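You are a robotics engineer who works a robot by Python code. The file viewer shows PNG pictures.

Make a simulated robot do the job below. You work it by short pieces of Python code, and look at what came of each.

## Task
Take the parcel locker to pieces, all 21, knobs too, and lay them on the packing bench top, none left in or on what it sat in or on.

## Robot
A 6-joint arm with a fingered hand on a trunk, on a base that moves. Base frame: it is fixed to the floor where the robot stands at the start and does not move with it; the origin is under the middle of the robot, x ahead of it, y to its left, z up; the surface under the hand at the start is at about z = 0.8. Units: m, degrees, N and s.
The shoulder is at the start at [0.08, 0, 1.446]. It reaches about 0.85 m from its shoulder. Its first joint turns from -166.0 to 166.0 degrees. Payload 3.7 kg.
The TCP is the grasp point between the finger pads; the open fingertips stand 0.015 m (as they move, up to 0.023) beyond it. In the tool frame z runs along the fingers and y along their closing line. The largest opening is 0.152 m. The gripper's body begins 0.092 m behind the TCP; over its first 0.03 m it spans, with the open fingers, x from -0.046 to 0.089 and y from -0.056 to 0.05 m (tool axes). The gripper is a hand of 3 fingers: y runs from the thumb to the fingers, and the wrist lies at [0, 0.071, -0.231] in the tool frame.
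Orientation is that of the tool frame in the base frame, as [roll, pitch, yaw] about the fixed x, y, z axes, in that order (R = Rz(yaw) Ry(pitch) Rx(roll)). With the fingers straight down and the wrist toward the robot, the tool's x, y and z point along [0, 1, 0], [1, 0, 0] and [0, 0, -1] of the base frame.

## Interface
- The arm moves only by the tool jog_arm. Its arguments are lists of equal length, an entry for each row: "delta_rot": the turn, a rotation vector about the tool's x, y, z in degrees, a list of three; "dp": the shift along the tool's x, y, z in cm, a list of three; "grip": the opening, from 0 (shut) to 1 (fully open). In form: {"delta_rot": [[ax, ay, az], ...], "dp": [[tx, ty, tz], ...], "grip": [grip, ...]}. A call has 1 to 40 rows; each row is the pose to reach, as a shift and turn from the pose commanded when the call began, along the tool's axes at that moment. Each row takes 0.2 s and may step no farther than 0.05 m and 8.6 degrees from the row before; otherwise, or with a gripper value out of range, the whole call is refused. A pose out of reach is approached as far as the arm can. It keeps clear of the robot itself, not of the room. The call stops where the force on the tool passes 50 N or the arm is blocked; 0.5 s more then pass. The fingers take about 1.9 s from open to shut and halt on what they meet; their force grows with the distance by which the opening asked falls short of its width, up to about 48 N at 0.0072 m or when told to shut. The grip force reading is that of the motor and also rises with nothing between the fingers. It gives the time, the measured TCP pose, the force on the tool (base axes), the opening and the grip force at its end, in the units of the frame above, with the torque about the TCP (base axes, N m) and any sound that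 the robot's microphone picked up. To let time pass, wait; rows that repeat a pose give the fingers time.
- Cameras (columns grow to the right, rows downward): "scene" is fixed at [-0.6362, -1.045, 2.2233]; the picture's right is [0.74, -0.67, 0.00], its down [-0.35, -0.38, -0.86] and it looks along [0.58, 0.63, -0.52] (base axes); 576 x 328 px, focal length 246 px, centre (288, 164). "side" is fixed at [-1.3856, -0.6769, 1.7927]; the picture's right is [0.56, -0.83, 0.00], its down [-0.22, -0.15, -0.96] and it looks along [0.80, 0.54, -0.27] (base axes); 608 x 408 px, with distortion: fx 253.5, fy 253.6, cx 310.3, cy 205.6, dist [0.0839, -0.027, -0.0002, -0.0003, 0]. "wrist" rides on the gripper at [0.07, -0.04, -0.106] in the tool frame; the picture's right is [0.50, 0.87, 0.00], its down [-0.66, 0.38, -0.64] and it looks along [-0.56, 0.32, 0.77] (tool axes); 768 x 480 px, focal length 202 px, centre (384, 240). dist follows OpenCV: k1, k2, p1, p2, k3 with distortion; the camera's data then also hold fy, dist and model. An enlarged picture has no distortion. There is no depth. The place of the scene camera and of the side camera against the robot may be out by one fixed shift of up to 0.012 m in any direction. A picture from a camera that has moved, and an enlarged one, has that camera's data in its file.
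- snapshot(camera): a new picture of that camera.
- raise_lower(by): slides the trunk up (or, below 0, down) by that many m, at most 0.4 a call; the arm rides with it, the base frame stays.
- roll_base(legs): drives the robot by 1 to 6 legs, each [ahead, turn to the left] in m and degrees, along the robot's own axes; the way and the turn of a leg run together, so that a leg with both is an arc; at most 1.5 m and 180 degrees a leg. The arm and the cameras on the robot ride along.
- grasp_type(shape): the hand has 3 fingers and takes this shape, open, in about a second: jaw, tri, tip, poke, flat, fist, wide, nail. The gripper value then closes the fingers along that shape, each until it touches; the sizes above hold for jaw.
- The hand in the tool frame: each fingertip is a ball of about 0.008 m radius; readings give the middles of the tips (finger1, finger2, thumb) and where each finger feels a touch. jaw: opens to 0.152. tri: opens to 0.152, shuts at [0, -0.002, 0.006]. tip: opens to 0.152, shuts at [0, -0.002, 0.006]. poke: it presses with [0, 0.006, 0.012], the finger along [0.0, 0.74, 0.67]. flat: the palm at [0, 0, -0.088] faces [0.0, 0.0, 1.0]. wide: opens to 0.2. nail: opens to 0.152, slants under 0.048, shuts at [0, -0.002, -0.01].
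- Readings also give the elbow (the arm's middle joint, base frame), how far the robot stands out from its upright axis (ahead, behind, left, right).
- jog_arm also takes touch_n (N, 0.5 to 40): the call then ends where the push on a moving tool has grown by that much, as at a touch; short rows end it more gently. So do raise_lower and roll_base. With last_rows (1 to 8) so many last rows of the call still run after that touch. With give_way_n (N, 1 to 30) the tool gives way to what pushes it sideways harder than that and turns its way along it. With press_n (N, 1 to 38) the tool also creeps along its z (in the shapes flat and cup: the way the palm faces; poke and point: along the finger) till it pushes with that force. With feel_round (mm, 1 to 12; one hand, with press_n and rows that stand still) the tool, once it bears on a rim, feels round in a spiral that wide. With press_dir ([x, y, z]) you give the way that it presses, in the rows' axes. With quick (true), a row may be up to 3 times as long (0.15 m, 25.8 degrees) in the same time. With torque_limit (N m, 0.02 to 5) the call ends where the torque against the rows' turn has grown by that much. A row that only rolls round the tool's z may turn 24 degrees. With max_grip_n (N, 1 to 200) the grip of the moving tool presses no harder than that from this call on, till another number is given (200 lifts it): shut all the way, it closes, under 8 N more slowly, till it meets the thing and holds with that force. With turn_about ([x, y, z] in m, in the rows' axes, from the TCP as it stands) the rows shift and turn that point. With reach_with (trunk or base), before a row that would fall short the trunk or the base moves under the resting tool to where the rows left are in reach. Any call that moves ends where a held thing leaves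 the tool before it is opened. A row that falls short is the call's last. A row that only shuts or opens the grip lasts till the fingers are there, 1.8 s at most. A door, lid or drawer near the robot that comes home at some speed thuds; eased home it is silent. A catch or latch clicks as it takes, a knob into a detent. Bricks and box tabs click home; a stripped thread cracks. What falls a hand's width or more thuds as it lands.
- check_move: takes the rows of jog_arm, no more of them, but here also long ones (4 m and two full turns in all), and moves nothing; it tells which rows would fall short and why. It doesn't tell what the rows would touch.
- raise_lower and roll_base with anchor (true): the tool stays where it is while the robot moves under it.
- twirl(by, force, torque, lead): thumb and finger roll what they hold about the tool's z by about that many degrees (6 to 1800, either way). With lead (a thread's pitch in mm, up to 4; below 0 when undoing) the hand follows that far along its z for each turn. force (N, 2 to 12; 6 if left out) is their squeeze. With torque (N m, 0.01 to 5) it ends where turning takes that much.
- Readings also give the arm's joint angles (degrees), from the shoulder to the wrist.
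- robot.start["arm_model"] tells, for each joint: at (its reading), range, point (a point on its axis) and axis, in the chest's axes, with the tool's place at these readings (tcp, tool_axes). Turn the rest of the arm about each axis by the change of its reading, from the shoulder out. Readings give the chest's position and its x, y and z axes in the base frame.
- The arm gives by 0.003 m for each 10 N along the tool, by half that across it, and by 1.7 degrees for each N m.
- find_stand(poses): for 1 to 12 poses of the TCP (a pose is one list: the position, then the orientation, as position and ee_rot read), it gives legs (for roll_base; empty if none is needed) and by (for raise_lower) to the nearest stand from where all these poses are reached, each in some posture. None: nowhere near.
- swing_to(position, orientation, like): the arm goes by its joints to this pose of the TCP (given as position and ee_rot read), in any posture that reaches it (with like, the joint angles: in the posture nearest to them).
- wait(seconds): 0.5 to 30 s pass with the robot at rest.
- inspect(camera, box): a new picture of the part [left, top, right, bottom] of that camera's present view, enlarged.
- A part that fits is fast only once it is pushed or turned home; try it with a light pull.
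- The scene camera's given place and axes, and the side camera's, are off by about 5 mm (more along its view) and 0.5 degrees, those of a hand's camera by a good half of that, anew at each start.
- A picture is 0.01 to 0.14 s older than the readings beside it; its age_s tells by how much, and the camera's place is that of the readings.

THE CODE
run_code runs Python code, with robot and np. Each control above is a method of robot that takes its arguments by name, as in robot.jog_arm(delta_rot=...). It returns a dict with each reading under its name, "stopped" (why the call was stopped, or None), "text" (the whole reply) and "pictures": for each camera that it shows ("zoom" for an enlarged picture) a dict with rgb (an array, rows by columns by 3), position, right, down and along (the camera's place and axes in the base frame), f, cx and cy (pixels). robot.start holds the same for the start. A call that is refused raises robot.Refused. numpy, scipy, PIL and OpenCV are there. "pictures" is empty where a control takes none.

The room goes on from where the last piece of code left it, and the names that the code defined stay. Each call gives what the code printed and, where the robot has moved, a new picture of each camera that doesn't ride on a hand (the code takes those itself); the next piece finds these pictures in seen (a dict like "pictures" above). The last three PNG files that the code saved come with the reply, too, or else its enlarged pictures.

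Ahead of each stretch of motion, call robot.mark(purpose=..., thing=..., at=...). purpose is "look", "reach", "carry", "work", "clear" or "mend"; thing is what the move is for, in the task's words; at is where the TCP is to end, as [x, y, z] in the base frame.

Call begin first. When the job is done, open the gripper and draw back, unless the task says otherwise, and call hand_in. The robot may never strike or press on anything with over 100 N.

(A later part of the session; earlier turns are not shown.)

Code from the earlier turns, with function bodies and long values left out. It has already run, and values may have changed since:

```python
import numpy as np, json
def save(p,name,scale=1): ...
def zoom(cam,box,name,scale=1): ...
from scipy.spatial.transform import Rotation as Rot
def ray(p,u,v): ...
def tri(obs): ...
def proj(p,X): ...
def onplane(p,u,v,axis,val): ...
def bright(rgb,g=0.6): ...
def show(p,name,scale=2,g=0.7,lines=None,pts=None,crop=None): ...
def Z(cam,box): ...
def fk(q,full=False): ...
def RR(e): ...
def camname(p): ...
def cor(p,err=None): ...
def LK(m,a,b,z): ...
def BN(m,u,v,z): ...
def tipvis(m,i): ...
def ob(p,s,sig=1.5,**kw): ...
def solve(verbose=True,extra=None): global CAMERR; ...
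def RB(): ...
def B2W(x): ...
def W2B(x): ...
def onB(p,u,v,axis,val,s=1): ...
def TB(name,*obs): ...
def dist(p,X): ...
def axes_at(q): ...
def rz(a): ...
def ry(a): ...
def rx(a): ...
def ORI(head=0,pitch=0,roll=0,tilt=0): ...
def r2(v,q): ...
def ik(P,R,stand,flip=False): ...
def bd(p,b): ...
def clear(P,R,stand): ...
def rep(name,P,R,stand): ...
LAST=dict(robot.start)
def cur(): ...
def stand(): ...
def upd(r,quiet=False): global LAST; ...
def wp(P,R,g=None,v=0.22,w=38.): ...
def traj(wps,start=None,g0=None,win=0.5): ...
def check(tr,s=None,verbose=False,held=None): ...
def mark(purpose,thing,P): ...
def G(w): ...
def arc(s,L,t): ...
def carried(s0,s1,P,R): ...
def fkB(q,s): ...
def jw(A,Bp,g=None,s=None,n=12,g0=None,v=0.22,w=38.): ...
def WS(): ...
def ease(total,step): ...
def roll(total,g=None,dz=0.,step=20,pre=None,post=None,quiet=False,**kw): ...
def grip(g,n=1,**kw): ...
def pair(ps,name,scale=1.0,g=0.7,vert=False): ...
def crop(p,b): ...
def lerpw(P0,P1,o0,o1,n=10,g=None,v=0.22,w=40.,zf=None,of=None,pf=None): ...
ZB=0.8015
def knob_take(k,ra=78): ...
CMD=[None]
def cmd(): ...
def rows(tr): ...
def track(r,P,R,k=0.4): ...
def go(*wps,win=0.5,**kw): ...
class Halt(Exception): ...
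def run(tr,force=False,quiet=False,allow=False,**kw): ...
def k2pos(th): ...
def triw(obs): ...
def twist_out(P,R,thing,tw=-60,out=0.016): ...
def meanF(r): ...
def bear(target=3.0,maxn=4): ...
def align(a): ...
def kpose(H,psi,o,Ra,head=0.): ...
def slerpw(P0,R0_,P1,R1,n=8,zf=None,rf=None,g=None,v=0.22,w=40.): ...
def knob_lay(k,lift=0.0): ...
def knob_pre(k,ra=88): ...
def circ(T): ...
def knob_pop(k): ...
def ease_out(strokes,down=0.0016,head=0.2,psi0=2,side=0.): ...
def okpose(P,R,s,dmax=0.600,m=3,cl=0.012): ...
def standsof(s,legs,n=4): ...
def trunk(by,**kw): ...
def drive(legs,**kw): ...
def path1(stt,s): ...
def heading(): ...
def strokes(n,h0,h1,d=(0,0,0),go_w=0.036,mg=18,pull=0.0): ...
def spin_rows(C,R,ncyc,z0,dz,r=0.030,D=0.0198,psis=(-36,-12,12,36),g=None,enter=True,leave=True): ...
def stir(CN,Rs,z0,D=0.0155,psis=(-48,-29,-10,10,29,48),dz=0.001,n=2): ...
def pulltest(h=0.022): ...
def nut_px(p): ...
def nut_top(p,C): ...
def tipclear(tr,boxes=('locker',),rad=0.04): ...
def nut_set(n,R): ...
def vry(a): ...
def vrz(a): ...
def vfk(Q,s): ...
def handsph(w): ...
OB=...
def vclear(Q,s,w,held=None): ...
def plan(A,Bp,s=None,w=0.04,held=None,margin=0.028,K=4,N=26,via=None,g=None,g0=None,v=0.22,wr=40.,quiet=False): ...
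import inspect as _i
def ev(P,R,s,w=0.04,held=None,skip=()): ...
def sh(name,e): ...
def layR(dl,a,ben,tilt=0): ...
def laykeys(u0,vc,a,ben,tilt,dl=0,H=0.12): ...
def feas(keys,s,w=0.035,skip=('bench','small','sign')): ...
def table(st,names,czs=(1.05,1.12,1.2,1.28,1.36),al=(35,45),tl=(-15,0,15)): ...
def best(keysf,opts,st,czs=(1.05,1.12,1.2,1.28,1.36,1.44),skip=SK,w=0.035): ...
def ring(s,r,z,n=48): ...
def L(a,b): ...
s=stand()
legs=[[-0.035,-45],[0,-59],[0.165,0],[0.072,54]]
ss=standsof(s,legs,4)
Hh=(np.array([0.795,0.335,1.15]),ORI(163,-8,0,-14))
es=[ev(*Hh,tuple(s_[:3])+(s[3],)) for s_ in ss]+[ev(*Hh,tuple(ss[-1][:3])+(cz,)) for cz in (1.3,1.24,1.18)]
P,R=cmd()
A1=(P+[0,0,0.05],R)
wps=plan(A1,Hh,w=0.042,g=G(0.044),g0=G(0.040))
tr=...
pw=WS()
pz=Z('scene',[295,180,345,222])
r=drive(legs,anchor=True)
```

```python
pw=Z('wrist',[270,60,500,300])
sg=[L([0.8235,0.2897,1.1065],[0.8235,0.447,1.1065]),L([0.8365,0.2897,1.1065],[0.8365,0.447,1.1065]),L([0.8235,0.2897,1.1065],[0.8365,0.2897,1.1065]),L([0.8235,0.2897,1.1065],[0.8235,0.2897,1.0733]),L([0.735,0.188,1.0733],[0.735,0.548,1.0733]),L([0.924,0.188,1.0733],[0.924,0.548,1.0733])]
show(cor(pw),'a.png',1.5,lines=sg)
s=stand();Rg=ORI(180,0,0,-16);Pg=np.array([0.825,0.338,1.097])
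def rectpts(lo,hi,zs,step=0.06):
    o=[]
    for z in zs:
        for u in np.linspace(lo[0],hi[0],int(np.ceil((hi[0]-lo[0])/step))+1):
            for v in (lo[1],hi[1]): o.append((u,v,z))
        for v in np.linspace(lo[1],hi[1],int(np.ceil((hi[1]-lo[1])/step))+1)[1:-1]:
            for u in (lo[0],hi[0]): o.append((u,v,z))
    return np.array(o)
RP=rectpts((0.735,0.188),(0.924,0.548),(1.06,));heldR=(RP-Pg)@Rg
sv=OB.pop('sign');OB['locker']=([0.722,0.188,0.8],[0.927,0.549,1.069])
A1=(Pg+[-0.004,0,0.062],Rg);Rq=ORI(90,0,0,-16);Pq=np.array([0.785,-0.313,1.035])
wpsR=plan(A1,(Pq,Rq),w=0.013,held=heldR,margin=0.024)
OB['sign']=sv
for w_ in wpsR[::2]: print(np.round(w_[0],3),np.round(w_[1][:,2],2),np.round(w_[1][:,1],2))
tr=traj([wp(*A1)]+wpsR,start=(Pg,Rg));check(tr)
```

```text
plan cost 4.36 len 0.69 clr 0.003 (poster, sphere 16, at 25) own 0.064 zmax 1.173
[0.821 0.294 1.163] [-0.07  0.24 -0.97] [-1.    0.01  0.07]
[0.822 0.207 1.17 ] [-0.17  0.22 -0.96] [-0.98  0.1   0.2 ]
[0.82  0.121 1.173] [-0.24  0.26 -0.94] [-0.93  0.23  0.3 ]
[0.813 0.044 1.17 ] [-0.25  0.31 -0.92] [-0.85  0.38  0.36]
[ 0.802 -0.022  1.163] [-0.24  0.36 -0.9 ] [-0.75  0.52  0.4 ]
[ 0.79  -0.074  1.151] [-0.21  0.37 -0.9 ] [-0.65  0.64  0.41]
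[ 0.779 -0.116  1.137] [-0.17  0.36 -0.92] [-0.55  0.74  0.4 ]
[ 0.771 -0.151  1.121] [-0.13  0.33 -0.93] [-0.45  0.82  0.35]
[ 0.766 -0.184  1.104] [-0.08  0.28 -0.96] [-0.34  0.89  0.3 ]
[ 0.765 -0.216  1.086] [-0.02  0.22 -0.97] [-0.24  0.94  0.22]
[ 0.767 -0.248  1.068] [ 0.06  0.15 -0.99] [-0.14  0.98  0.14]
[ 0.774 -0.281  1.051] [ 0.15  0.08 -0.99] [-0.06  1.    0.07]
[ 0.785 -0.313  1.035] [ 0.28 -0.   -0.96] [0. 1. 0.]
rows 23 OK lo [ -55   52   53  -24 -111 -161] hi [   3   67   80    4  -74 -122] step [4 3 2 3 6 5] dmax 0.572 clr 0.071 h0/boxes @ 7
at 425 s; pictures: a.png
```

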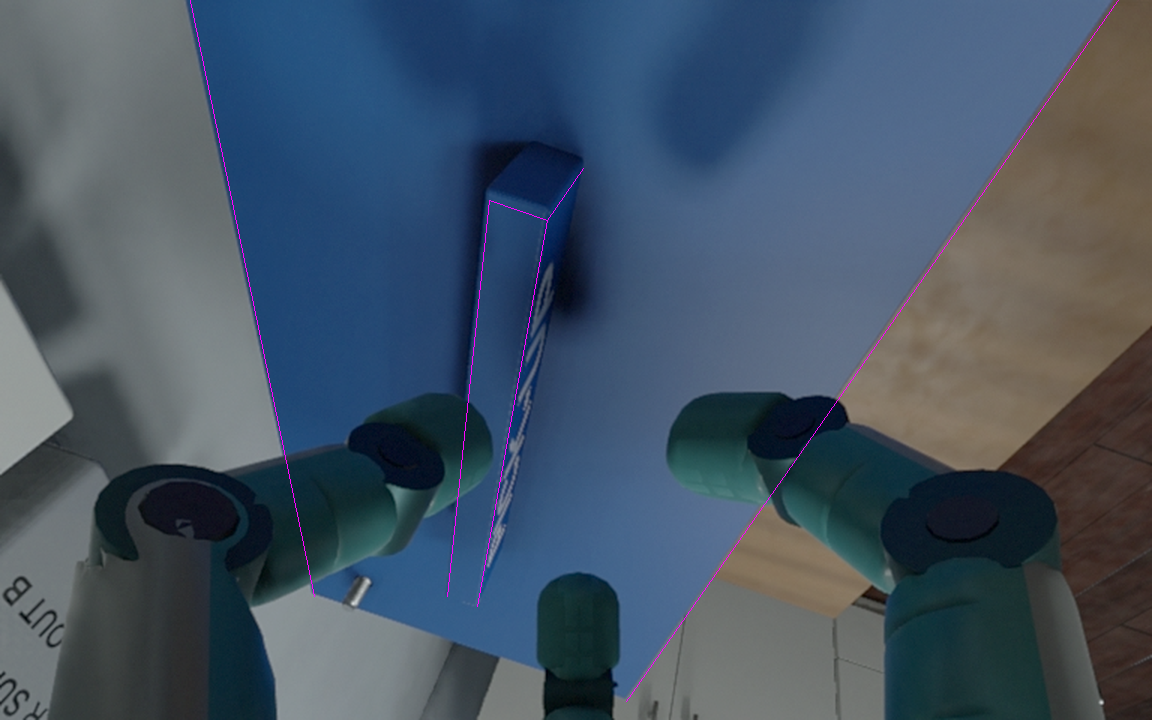

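```python
from scipy.interpolate import PchipInterpolator as PC
def fullcheck(tr,s=None,w=0.03,held=None,skip=(),verbose=False):
    s=s or stand();es=[ev(P,R,s,w,held,skip) for P,R,g in tr]
    if verbose:
        for (P,R,g),e in zip(tr,es): sh(str(np.round(P,3)),e)
    i=int(np.argmin([e['clr'] for e in es]));Q=np.array([e['q'] for e in es])
    print('n',len(tr),'dmax %.3f'%max(e['d'] for e in es),'jm %.0f'%min(e['jm'] for e in es),'clr %.3f'%es[i]['clr'],es[i]['what'],'@',i,'own %.3f'%min(e['col'] for e in es),'step',np.round(np.abs(np.diff(Q,axis=0)).max(0)).astype(int) if len(Q)>1 else '')
def spl(keys,n=20,g=None,v=0.2,w=38.):
    "keys: rows u,v,z,head,pitch,roll,tilt; a smooth curve through them"
    K=np.array(keys,float);d=np.r_[0,np.cumsum(np.maximum(np.linalg.norm(np.diff(K[:,:3],axis=0),axis=1),np.abs(np.diff(K[:,3:],axis=0)).max(1)/300))]
    X=PC(d,K)(np.linspace(0,d[-1],n+1)[1:])
    return [wp(x[:3],ORI(*x[3:]),g,v,w) for x in X]
keys=[[0.825,0.338,1.157,180,0,0,-16],[0.815,0.22,1.16,176,0,0,-16],[0.795,0.08,1.158,163,0,0,-16],[0.768,-0.08,1.14,138,0,0,-16],[0.755,-0.21,1.09,110,0,0,-16],[0.775,-0.313,1.035,90,0,0,-16]]
sv=OB.pop('sign')
trR=traj(spl(keys),start=(np.array(keys[0][:3]),Rg));fullcheck(trR,w=0.013,held=heldR,verbose=True)
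OB['sign']=sv
```

```text
[0.824 0.33  1.157] [ -54   58   80   -1  -95 -155] d 0.509 clr 0.031 ('rodL', np.int64(22)) col 0.115 jm 17(5)
[0.823 0.307 1.158] [ -52   56   83    0  -97 -156] d 0.499 clr 0.026 ('rodL', np.int64(22)) col 0.109 jm 16(5)
[0.82  0.272 1.159] [ -48   55   88    2 -100 -158] d 0.487 clr 0.032 ('rodR', np.int64(28)) col 0.101 jm 14(5)
[0.816 0.235 1.16 ] [ -44   54   91    4 -102 -159] d 0.475 clr 0.033 ('rodR', np.int64(30)) col 0.094 jm 13(4)
[0.812 0.197 1.16 ] [ -40   52   95    5 -105 -160] d 0.464 clr 0.036 ('boxes', np.int64(24)) col 0.088 jm 10(4)
[0.807 0.16  1.159] [ -36   51   97    6 -106 -160] d 0.454 clr 0.031 ('boxes', np.int64(24)) col 0.082 jm 9(4)
[0.802 0.124 1.159] [ -32   50  100    6 -108 -161] d 0.446 clr 0.024 ('boxes', np.int64(24)) col 0.078 jm 7(4)
[0.796 0.087 1.158] [ -28   50  102    6 -109 -160] d 0.439 clr 0.017 ('boxes', np.int64(24)) col 0.074 jm 6(4)
[0.79  0.05  1.156] [ -24   49  103    6 -109 -160] d 0.435 clr 0.009 ('boxes', np.int64(24)) col 0.072 jm 6(4)
[0.783 0.013 1.153] [ -20   48  104    5 -109 -159] d 0.432 clr 0.002 ('boxes', np.int64(24)) col 0.071 jm 6(4)
[ 0.777 -0.024  1.149] [ -16   48  104    3 -109 -158] d 0.432 clr -0.006 ('boxes', np.int64(24)) col 0.072 jm 6(4)
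[ 0.771 -0.06   1.143] [ -12   47  103    1 -108 -157] d 0.434 clr -0.005 ('boxes', np.int64(24)) col 0.075 jm 7(4)
[ 0.766 -0.095  1.135] [  -9   47  102   -1 -106 -155] d 0.439 clr 0.013 ('poster', np.int64(24)) col 0.079 jm 9(4)
[ 0.762 -0.128  1.125] [  -7   46  100   -4 -103 -153] d 0.446 clr 0.010 ('poster', np.int64(24)) col 0.086 jm 12(4)
[ 0.758 -0.159  1.113] [  -4   46   97   -7 -100 -150] d 0.456 clr 0.009 ('poster', np.int64(24)) col 0.094 jm 15(4)
[ 0.756 -0.191  1.099] [  -2   46   93  -10  -97 -146] d 0.469 clr 0.010 ('poster', np.int64(24)) col 0.102 jm 18(4)
[ 0.757 -0.223  1.084] [   0   46   87  -13  -93 -141] d 0.488 clr 0.011 ('poster', np.int64(24)) col 0.114 jm 22(4)
[ 0.761 -0.256  1.067] [   1   48   79  -17  -87 -136] d 0.512 clr 0.012 ('poster', np.int64(24)) col 0.131 jm 28(4)
[ 0.767 -0.287  1.05 ] [   3   51   69  -20  -82 -130] d 0.538 clr 0.013 ('poster', np.int64(24)) col 0.152 jm 33(4)
[ 0.773 -0.306  1.039] [   3   53   61  -22  -77 -125] d 0.557 clr 0.013 ('poster', np.int64(24)) col 0.165 jm 38(4)
[ 0.775 -0.313  1.035] [   3   54   57  -23  -76 -124] d 0.564 clr 0.013 ('poster', np.int64(16)) col 0.169 jm 39(4)
n 21 dmax 0.564 jm 6 clr -0.006 ('boxes', np.int64(24)) @ 10 own 0.071 step [ 4  3 10  3  6  6]
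at 425 s; pictures: none, as the robot has not moved
```

```python
keys=[[0.825,0.338,1.157,180,0,0,-16],[0.808,0.22,1.16,178,0,0,-16],[0.782,0.08,1.155,169,0,0,-16],[0.752,-0.08,1.13,150,0,0,-16],[0.742,-0.21,1.08,119,0,0,-16],[0.765,-0.313,1.03,90,0,0,-16]]
sv=OB.pop('sign')
trR=traj(spl(keys),start=(np.array(keys[0][:3]),Rg));fullcheck(trR,w=0.013,held=heldR)
OB['sign']=sv
tr=traj([wp(Pg+[-0.003,-0.004,0.035],Rg,g=G(0.044),v=0.1),wp(Pg,Rg,v=0.06)],start=cmd(),win=0.4)
fullcheck(tr,w=0.044,skip=['sign'])
run(tr)
p1=Z('wrist',[300,110,470,290]);show(cor(p1),'a.png',1.0,lines=sg)
```

```text
n 22 dmax 0.557 jm 4 clr 0.020 ('poster', np.int64(24)) @ 18 own 0.072 step [4 3 8 4 4 7]
n 8 dmax 0.513 jm 16 clr 0.006 ('locker', np.int64(6)) @ 7 own 0.241 step [2 2 6 8 2 4]
rows 8 OK lo [ -61   50   79  -21  -99 -155] hi [ -55   54   95   -1  -88 -145] step [2 2 6 8 2 4] dmax 0.513 clr 0.082 h0/locker @ 7
t 427.0 P [0.8285 0.3381 1.0964] z [ 0.003  0.269 -0.963] y [-1.     0.    -0.003] F [ 0.5  0.2 -0.6] M [-0.03 -0.    0.  ] w 0.0443 ff 0.0 q [ -55   52   78   -2  -87 -155] stand [  0.208   0.143 -34.517   1.362] stopped None ["joints allow a turn about the tool's z of: [90.0, -10.0]", 'stops so far: 1, the hardest at 52 N']
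at 427 s; pictures: scene, side, a.png
```

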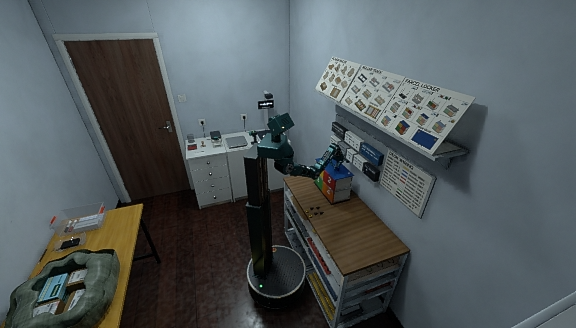

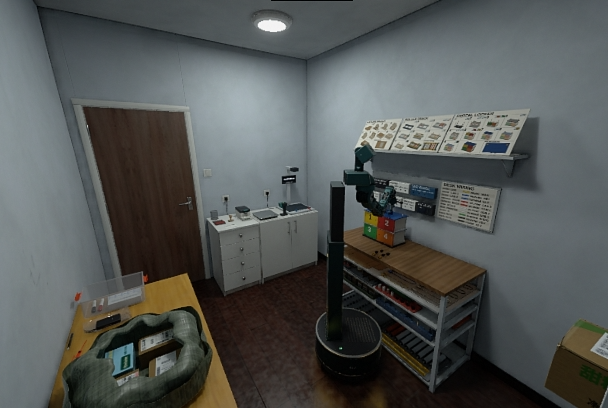

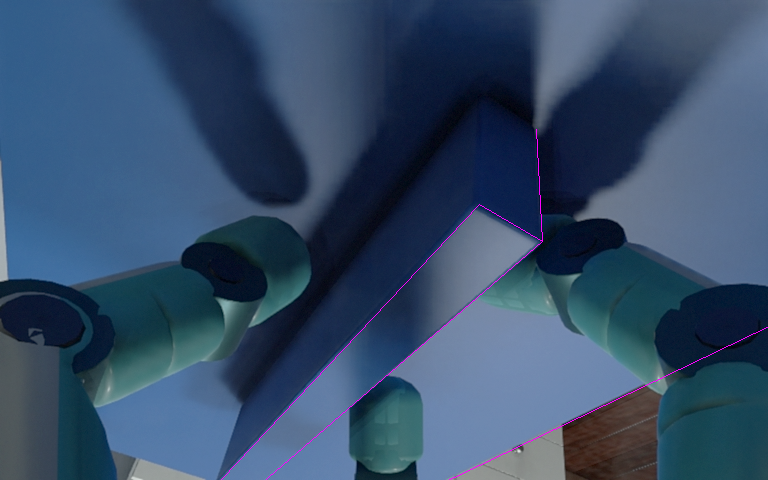

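```python
r=grip(0.,2,max_grip_n=42);print(LAST['fingertips']);CMD[0]=None
P,R=cur();Pg,Rg=P.copy(),R.copy()
mark('carry','roof',np.array([0.785,-0.313,0.835]))
r=run(traj([wp(P+[0,0,0.012],R,v=0.025)],start=(P,R),win=0.2),allow=True,touch_n=14)
p1=Z('wrist',[300,110,470,290]);p2=Z('scene',[290,140,382,205]);p3=Z('side',[345,190,425,254])
pair([p1,p2],'a.png',1.0);show(p3,'b.png',1.0)
```

```text
t 428.9 P [0.826  0.3382 1.0958] z [ 0.001  0.269 -0.963] y [-1.    -0.002 -0.002] F [-5.7 -0.1  0.6] M [-0.02 -0.01 -0.01] w 0.0195 ff 42.7 q [ -55   52   78   -2  -87 -155] stand [  0.208   0.143 -34.505   1.362] stopped None ['mean force: [-0.22, 0.27, 0.33]', 'touch: [[0.0113, -0.0001, 0.0034], [-0.0105, 0.0003, 0.006], [-0.0002, -0.0143, 0.006]]', "joints allow a turn about the tool's z of: [90.0, -10.0]", 'stops so far: 1, the hardest at 52 N']
[[0.0107, 0.0059, 0.0014], [-0.0096, 0.0061, 0.0048], [0.0001, -0.0187, 0.0056]]
rows 4 OK lo [ -55   52   78   -2  -89 -155] hi [ -55   53   78   -2  -87 -155] step [0 0 0 0 1 0] dmax 0.515 clr 0.083 h0/locker @ 0
t 430.2 P [0.8229 0.3382 1.1061] z [-0.01   0.276 -0.961] y [-1.    -0.002  0.01 ] F [-3.5  3.5 -4. ] M [-0.04  0.23  0.03] w 0.0183 ff 42.2 q [ -54   53   78   -1  -89 -155] stand [  0.208   0.146 -34.505   1.362] stopped None ['touch: [[0.0042, -0.001, 0.006], [-0.0031, -0.0013, 0.007], [0.0001, -0.0176, 0.0057]]', "joints allow a turn about the tool's z of: [90.0, -20.0]", 'stops so far: 1, the hardest at 52 N']
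at 430 s; pictures: scene, side, a.png, b.png
```

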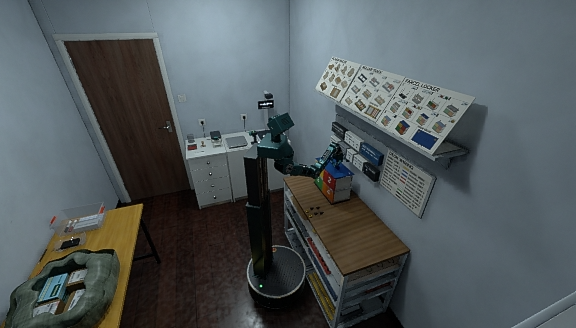

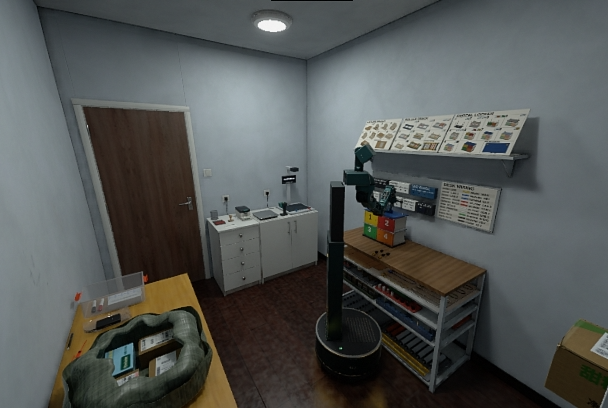

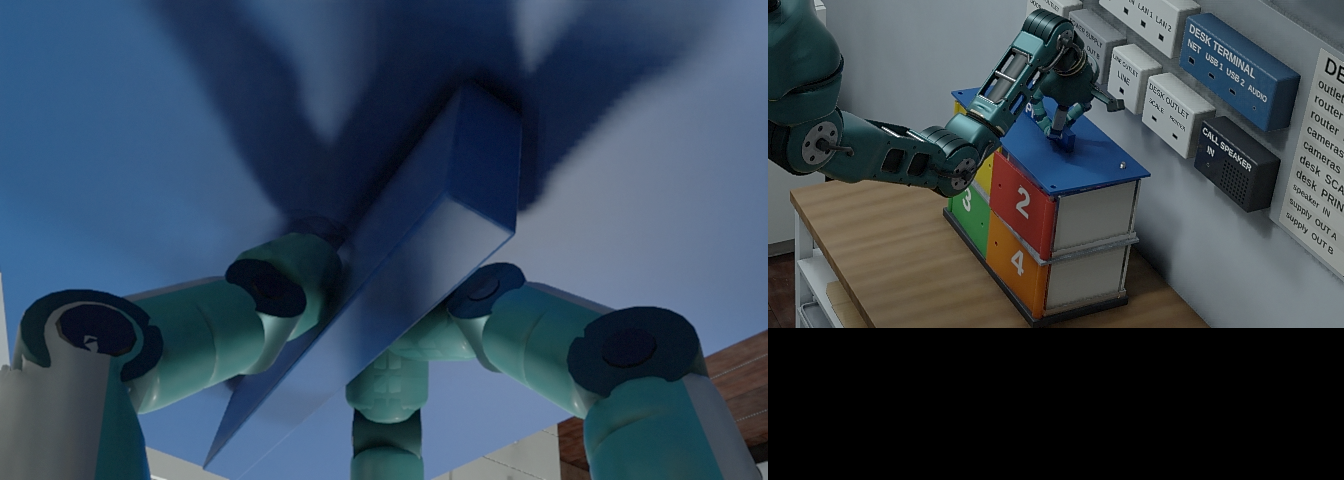

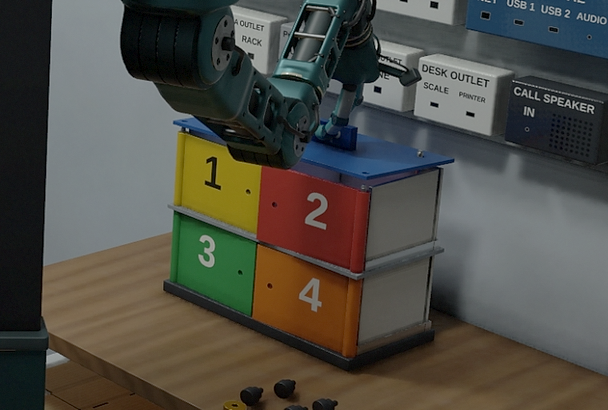

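```python
P,R=cmd();print(P,cur()[0])
r=run(traj([wp(P+[-0.0005,0.0005,0.022],R,v=0.025)],start=(P,R),win=0.2),allow=True,touch_n=14)
print(LAST['fingertips'])
p1=Z('wrist',[300,110,470,290]);p2=Z('scene',[290,140,382,205]);p3=Z('side',[345,190,425,254])
pair([p1,p2],'a.png',1.0);show(p3,'b.png',1.4)
```

```text
[0.82412733 0.33820227 1.10678   ] [0.82290901 0.33822457 1.1061    ]
rows 6 OK lo [ -55   53   79   -1  -92 -155] hi [ -55   55   79   -1  -89 -155] step [0 0 0 0 1 0] dmax 0.512 clr 0.088 h5/boxes @ 0
t 431.9 P [0.8255 0.3403 1.1263] z [-0.005  0.272 -0.962] y [-1.    -0.007  0.003] F [ 0.3  2.8 -3.7] M [-0.08  0.07  0.17] w 0.019 ff 42.0 q [ -55   55   79   -1  -91 -155] stand [  0.208   0.145 -34.517   1.363] stopped None ['touch: [-, [-0.0031, -0.0011, 0.0074], [-0.0002, -0.0178, 0.0062]]', "joints allow a turn about the tool's z of: [90.0, -20.0]", 'stops so far: 1, the hardest at 52 N']
[[0.0053, 0.0033, 0.0002], [-0.0046, 0.003, 0.003], [0.0, -0.0207, 0.0058]]
at 432 s; pictures: scene, side, a.png, b.png
```

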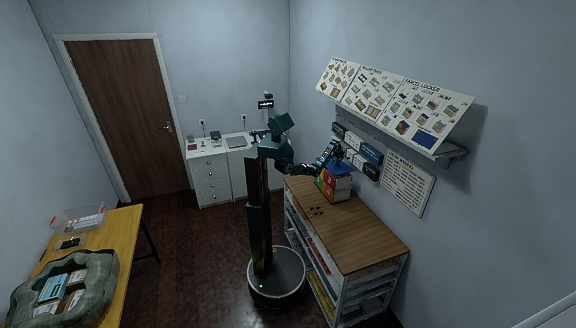

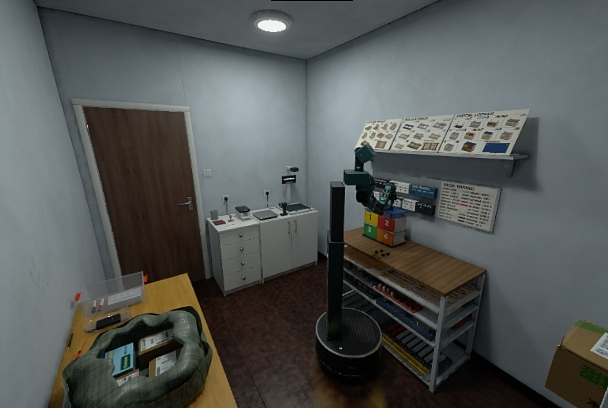

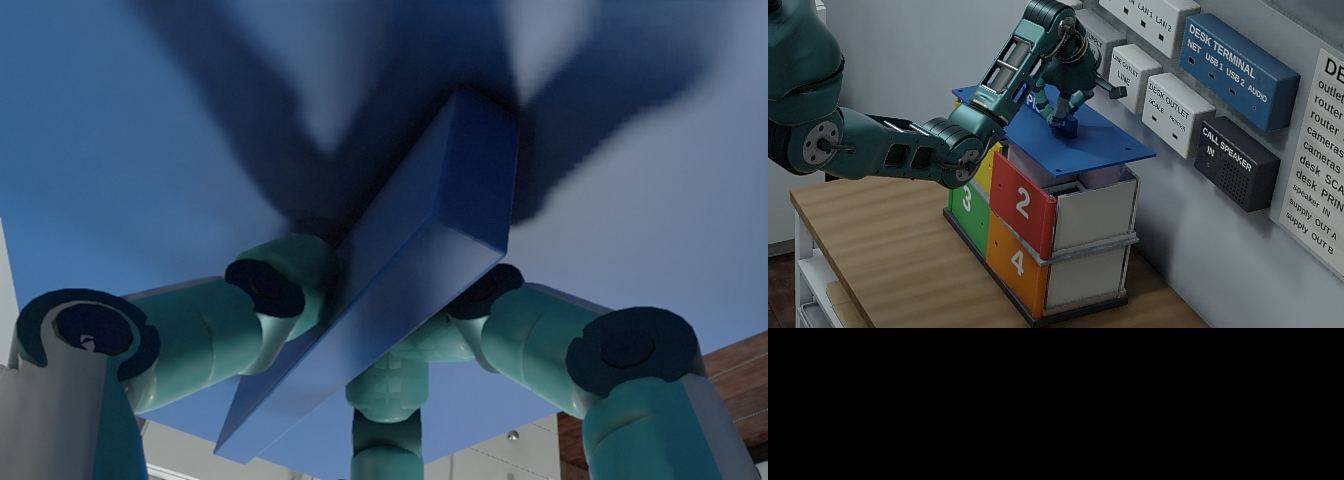

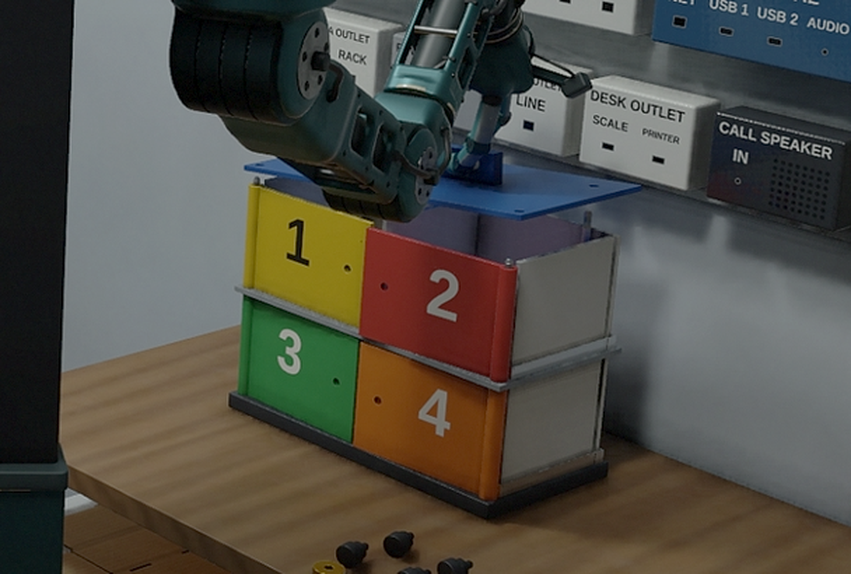

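```python
ps=Z('scene',[310,148,360,182]);pd=Z('side',[358,200,412,230]);pw=Z('wrist',[300,110,470,290])
show(ps,'a.png',2.0,g=0.55);show(pd,'b.png',2.0,g=0.55);show(pw,'c.png',1.5,g=0.55)
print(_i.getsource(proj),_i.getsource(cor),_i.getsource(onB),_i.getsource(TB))
```

```text
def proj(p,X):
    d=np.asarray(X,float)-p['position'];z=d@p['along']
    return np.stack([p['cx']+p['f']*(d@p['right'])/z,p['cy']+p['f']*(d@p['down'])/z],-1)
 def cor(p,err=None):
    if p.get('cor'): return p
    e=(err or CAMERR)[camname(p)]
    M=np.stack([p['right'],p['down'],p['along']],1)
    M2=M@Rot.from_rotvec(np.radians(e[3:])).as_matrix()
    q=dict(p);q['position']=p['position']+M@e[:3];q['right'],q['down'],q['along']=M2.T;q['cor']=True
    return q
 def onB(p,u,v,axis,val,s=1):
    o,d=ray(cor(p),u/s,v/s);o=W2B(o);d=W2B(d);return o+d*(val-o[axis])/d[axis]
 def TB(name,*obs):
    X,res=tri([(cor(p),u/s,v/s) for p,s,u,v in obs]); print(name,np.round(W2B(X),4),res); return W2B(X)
at 432 s; pictures: a.png, b.png, c.png
```

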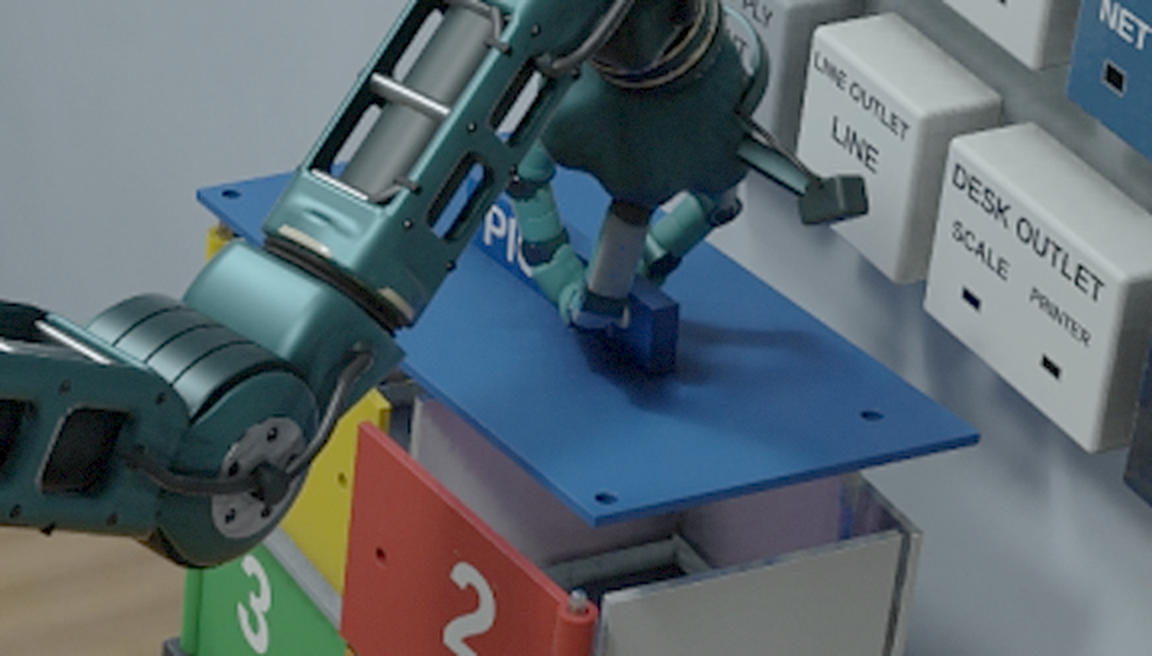

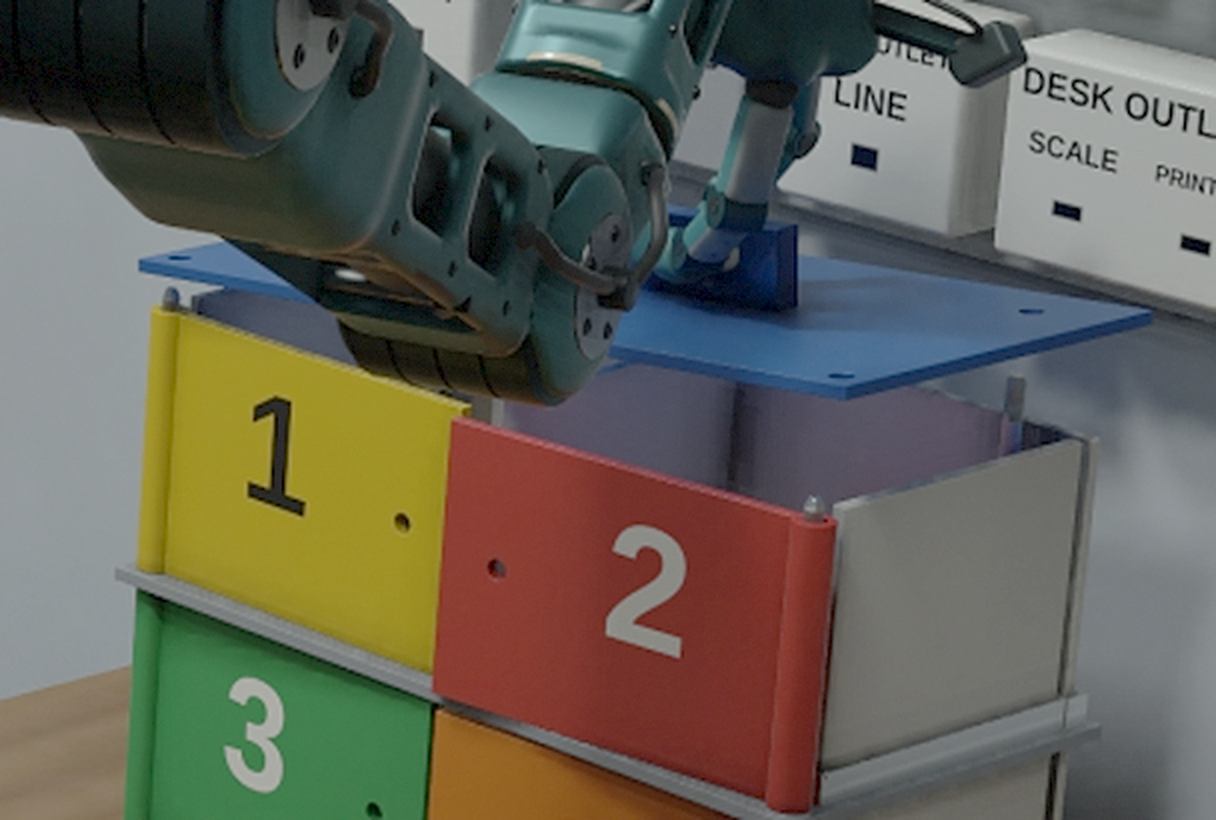

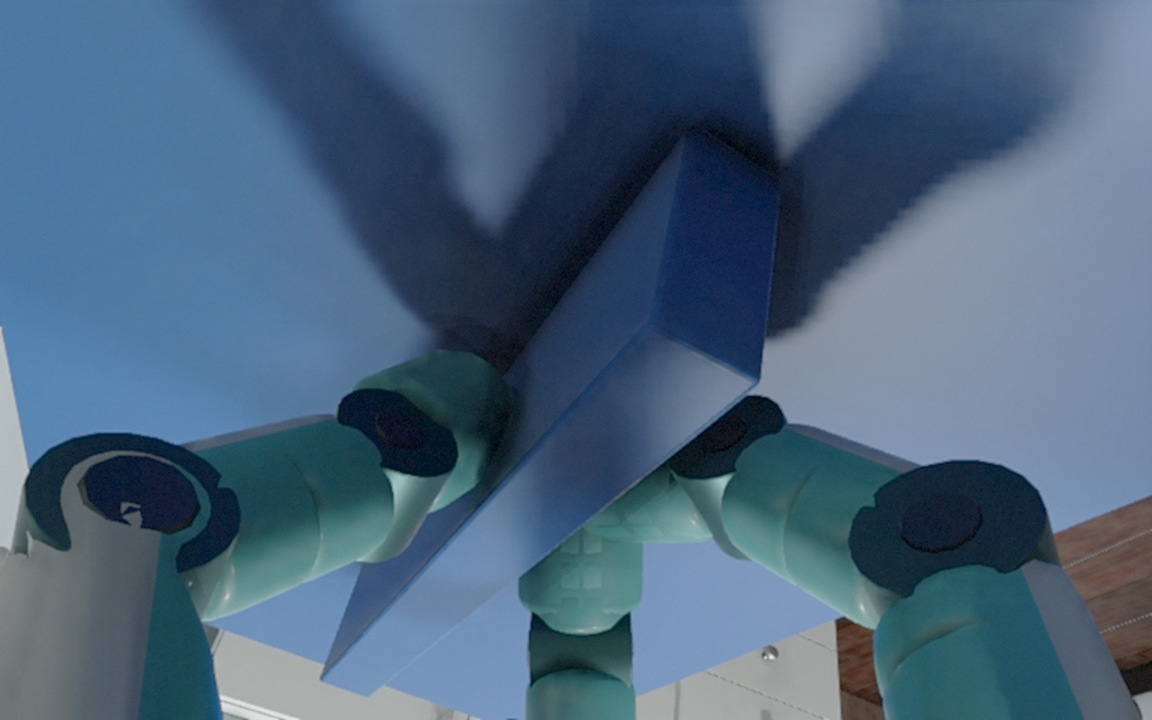

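```python
c1=TB('FL',(ps,2,197,190),(pd,2,139,259));c2=TB('FR',(ps,2,594,518),(pd,2,847,389));c3=TB('RR',(ps,2,979,434),(pd,2,1152,310))
from scipy.optimize import least_squares
def fitpose(obs,x0=None,C=None,pri=None):
    "obs: (model point, picture, scale, u, v); gives shift and rotation vector (deg) about C"
    C=np.mean([o[0] for o in obs],0) if C is None else np.array(C)
    def f(x):
        Rm=Rot.from_rotvec(np.radians(x[3:])).as_matrix();r=[]
        for X,p,sc,u,v in obs:
            pc=cor(p);Xw=B2W(C+x[:3]+Rm@(np.array(X)-C));z=(Xw-pc['position'])@pc['along']
            r+=list((proj(pc,Xw)-np.array([u,v])/sc)*z/pc['f']*1000)
        if pri is not None: r+=list(x*pri)
        return r
    r=least_squares(f,np.zeros(6) if x0 is None else x0,x_scale=[.001]*3+[1]*3);print('fit',np.round(r.x[:3],4),np.round(r.x[3:],1),'res mm',np.round(r.fun,1))
    Rm=Rot.from_rotvec(np.radians(r.x[3:])).as_matrix()
    return (lambda X:C+r.x[:3]+(np.array(X)-C)@Rm.T),Rm
obs=[((0.735,0.548,1.0733),ps,2,197,190),((0.735,0.188,1.0733),ps,2,594,518),((0.924,0.188,1.0733),ps,2,979,434),((0.735,0.548,1.0733),pd,2,139,259),((0.735,0.188,1.0733),pd,2,847,389),((0.924,0.188,1.0733),pd,2,1152,310),
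((0.8365,0.2897,1.1065),pw,1.5,652,327),((0.8235,0.2897,1.1065),pw,1.5,759,381),((0.8365,0.447,1.1065),pw,1.5,322,679),((0.8235,0.447,1.1065),pw,1.5,369,696),((0.8365,0.2897,1.0733),pw,1.5,686,132)]
Tr,Rm=fitpose(obs,C=(0.83,0.368,1.0733))
print(np.round(Tr([[0.8913,0.5167,1.068],[0.735,0.548,1.068],[0.924,0.548,1.068],[0.735,0.188,1.068],[0.924,0.188,1.068]]),4))
```

```text
FL [0.734  0.5427 1.0873] [0.0001 0.0001]
FR [0.7406 0.1851 1.1226] [0. 0.]
RR [0.929  0.1881 1.1203] [0.0006 0.0006]
fit [ 0.0041 -0.0004  0.0294] [-5.6  0.6  1. ] res mm [ 0.6 -0.6  0.5 -0.3  0.3 -1.  -0.4  0.  -0.4  0.4  0.1  0.7  0.1  0.
 -0.3  0.3  0.3 -0.2  0.5 -0.4  0.6 -0.1]
[[0.8927 0.516  1.0823]
 [0.7359 0.5446 1.081 ]
 [0.9248 0.5477 1.0789]
 [0.7423 0.1863 1.1161]
 [0.9312 0.1895 1.1139]]
at 432 s; pictures: none, as the robot has not moved
```

```python
Pc,Rc=cur();roofT=lambda X,Tr=Tr,Pc=Pc,Rc=Rc:(Tr(X)-Pc)@Rc     # roof points in the tool frame
P,R=cmd()
R2=rx(5.6)@R
r=run(traj([wp(P+[0,-0.0015,0.012],R2,v=0.015,w=7),wp(P+[0,-0.002,0.03],R2,v=0.025)],start=(P,R),win=0.3),allow=True,touch_n=14)
print(LAST['fingertips'])
def roofpics(box1=[310,143,360,177],box2=[358,195,412,225]):
    global ps,pd,pw
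    ps=Z('scene',box1);pd=Z('side',box2);pw=Z('wrist',[300,110,470,290]);P,R=cur()
    W_=lambda X:P+R@roofT(X)
    cs=[(0.735,0.548),(0.735,0.188),(0.924,0.188),(0.924,0.548)]
    ln=[L(W_((*cs[i],1.0733)),W_((*cs[i-1],1.0733))) for i in range(4)]+[L(W_((u,0.2897,1.1065)),W_((u,0.447,1.1065))) for u in (0.8235,0.8365)]+[L(W_((0.8235,0.2897,1.1065)),W_((0.8365,0.2897,1.1065)))]
    show(cor(ps),'a.png',1.5,g=0.55,lines=ln);show(cor(pd),'b.png',1.5,g=0.55,lines=ln);show(cor(pw),'c.png',1.2,g=0.55,lines=ln)
roofpics()
```

```text
rows 10 OK lo [ -55   54   79   -1  -94 -155] hi [ -52   56   82    4  -91 -153] step [1 1 1 1 1 0] dmax 0.512 clr 0.088 h5/boxes @ 0
t 434.2 P [0.8247 0.336  1.1595] z [ 0.001  0.363 -0.932] y [-1.    -0.002 -0.002] F [ 0.2 -0.2 -3.2] M [-0.11  0.04 -0.03] w 0.0198 ff 42.0 q [ -52   57   81    4  -94 -153] stand [  0.208   0.144 -34.51    1.362] stopped None ['touch: [-, -, [0.0003, -0.0169, 0.0058]]', "joints allow a turn about the tool's z of: [60.0, -20.0]", 'stops so far: 1, the hardest at 52 N']
[[0.0053, 0.0033, 0.0002], [-0.0046, 0.003, 0.003], [0.0, -0.0207, 0.0058]]
at 434 s; pictures: scene, side, a.png, b.png, c.png
```

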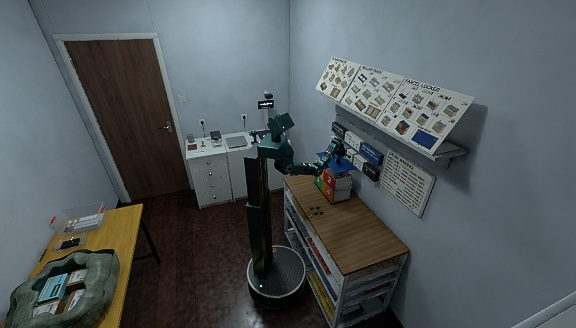

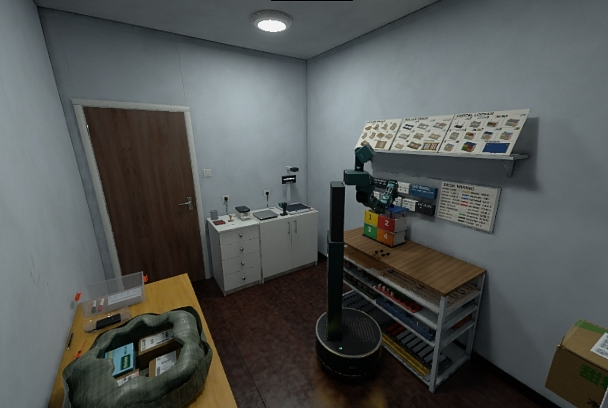

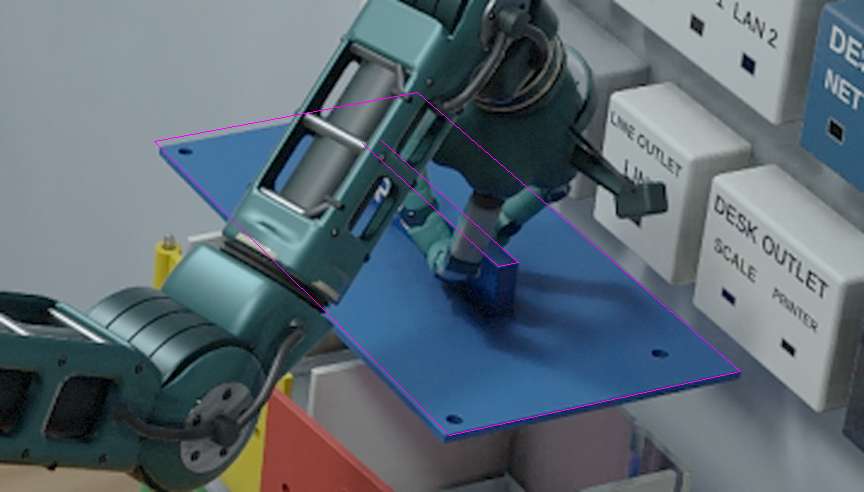

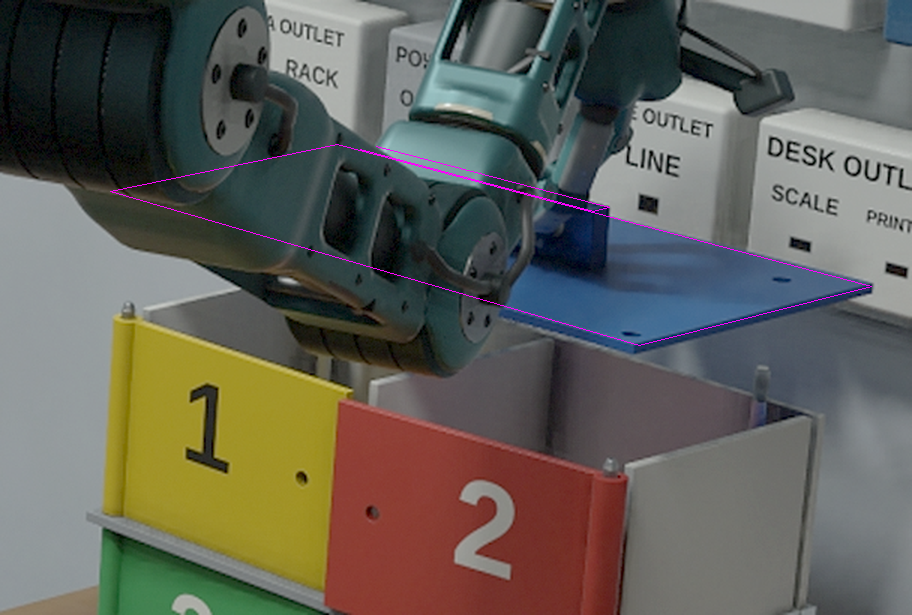

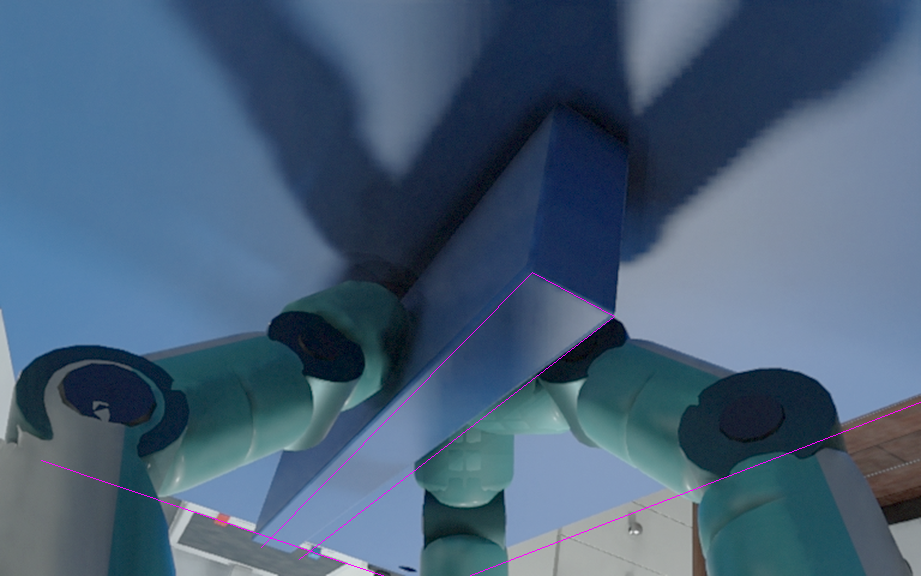

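```python
obs=[((0.735,0.548,1.0733),ps,1.5,159,147),((0.735,0.188,1.0733),ps,1.5,446,437),((0.924,0.188,1.0733),ps,1.5,740,372),((0.735,0.188,1.0733),pd,1.5,636,346),((0.924,0.188,1.0733),pd,1.5,872,287),
((0.8365,0.2897,1.1065),pw,1.2,533,273),((0.8235,0.2897,1.1065),pw,1.2,614,316),((0.8365,0.447,1.1065),pw,1.2,252,541),((0.8365,0.2897,1.0733),pw,1.2,557,107)]
Tr,Rm=fitpose(obs,C=(0.83,0.368,1.0733),x0=np.array([0,0,0.06,0,0,0.]))
Pc,Rc=cur();roofT=lambda X,Tr=Tr,Pc=Pc,Rc=Rc:(Tr(X)-Pc)@Rc
Rlev=Rm.T@Rc      # hand orientation with the roof level and square
print(np.round(Rlev,3))
heldR=roofT(rectpts((0.735,0.188),(0.924,0.548),(1.066,)))
cen=roofT(np.array([0.8295,0.368,1.068]));Rq=rz(-90)@Rlev
Pq=np.array([0.816,-0.317,ZB])-Rq@cen;print('final TCP',Pq)
P0=cmd()[0]
keys=[[*P0,0],[0.808,0.22,1.163,-2],[0.78,0.08,1.157,-11],[0.75,-0.08,1.13,-30],[0.74,-0.21,1.08,-61],[Pq[0]-0.018,Pq[1],Pq[2]+0.20,-90]]
def splR(keys,R0,n=20,v=0.2,w=38.):
    K=np.array(keys,float);d=np.r_[0,np.cumsum(np.maximum(np.linalg.norm(np.diff(K[:,:3],axis=0),axis=1),np.abs(np.diff(K[:,3]))/300))]
    return [wp(x[:3],rz(x[3])@R0,None,v,w) for x in PC(d,K)(np.linspace(0,d[-1],n+1)[1:])]
OB.pop('sign',None)
trR=traj(splR(keys,Rlev,v=0.17,w=32),start=cmd(),win=0.7);fullcheck(trR,w=0.013,held=heldR)
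s=stand();sh('final',ev(Pq,Rq,s[:3]+(s[3]-0.175,),w=0.013))
```

```text
fit [ 0.005  -0.0024  0.0638] [-0.6 -0.2 -0.2] res mm [ 0.2 -1.1 -0.1 -0.5  0.2 -0.4 -0.3  0.5  0.3 -0.5 -0.2 -0.5 -0.2 -0.3
  1.4 -0.8  0.4  0.1]
[[ 0.004 -1.    -0.004]
 [-0.928 -0.005  0.373]
 [-0.373  0.002 -0.928]]
final TCP [ 0.78619774 -0.30732958  0.82889481]
n 27 dmax 0.542 jm 6 clr 0.017 ('boxes', np.int64(24)) @ 15 own 0.067 step [4 2 6 4 3 6]
final [   4   50   59  -20  -68 -120] d 0.562 clr 0.007 ('bench', np.int64(6)) col 0.353 jm 47(4)
at 434 s; pictures: none, as the robot has not moved
```

```python
keys[-1]=[Pq[0]-0.012,Pq[1],Pq[2]+0.15,-90];keys[-2]=[0.74,-0.21,1.06,-61]
trR=traj(splR(keys,Rlev,v=0.17,w=32),start=cmd(),win=0.7);fullcheck(trR,w=0.013,held=heldR)
mark('carry','roof',Pq)
run(trR)
trunk(-0.12)
roofpics([335,205,425,285],[400,230,500,295])
```

```text
n 27 dmax 0.560 jm 6 clr 0.014 ('poster', np.int64(24)) @ 25 own 0.067 step [4 2 7 4 4 6]
rows 27 OK lo [ -52   40   60  -20 -109 -161] hi [   5   56  105   20  -66 -120] step [4 2 7 4 4 6] dmax 0.560 clr 0.088 h5/boxes @ 0
t 440.2 P [ 0.7746 -0.3083  0.9805] z [ 0.37   0.009 -0.929] y [-0.007  1.     0.006] F [-0.1 -0.3 -3. ] M [-0.01  0.07  0.02] w 0.0198 ff 42.1 q [   5   47   59  -20  -66 -120] stand [  0.208   0.145 -34.517   1.362] stopped None ['touch: [-, -, [-0.0009, -0.0165, 0.0059]]', "joints allow a turn about the tool's z of: [50.0, -40.0]", 'stops so far: 1, the hardest at 52 N']
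t 442.2 P [ 0.7735 -0.3081  0.8611] z [ 0.375  0.01  -0.927] y [-0.006  1.     0.008] F [ 0.2 -0.1 -2.9] M [0.05 0.11 0.01] w 0.0198 ff 42.2 q [   5   47   59  -20  -66 -120] stand [  0.208   0.144 -34.517   1.243] stopped None ['touch: [-, -, [-0.0002, -0.0175, 0.0062]]', 'stops so far: 1, the hardest at 52 N']
at 442 s; pictures: scene, side, a.png, b.png, c.png
```

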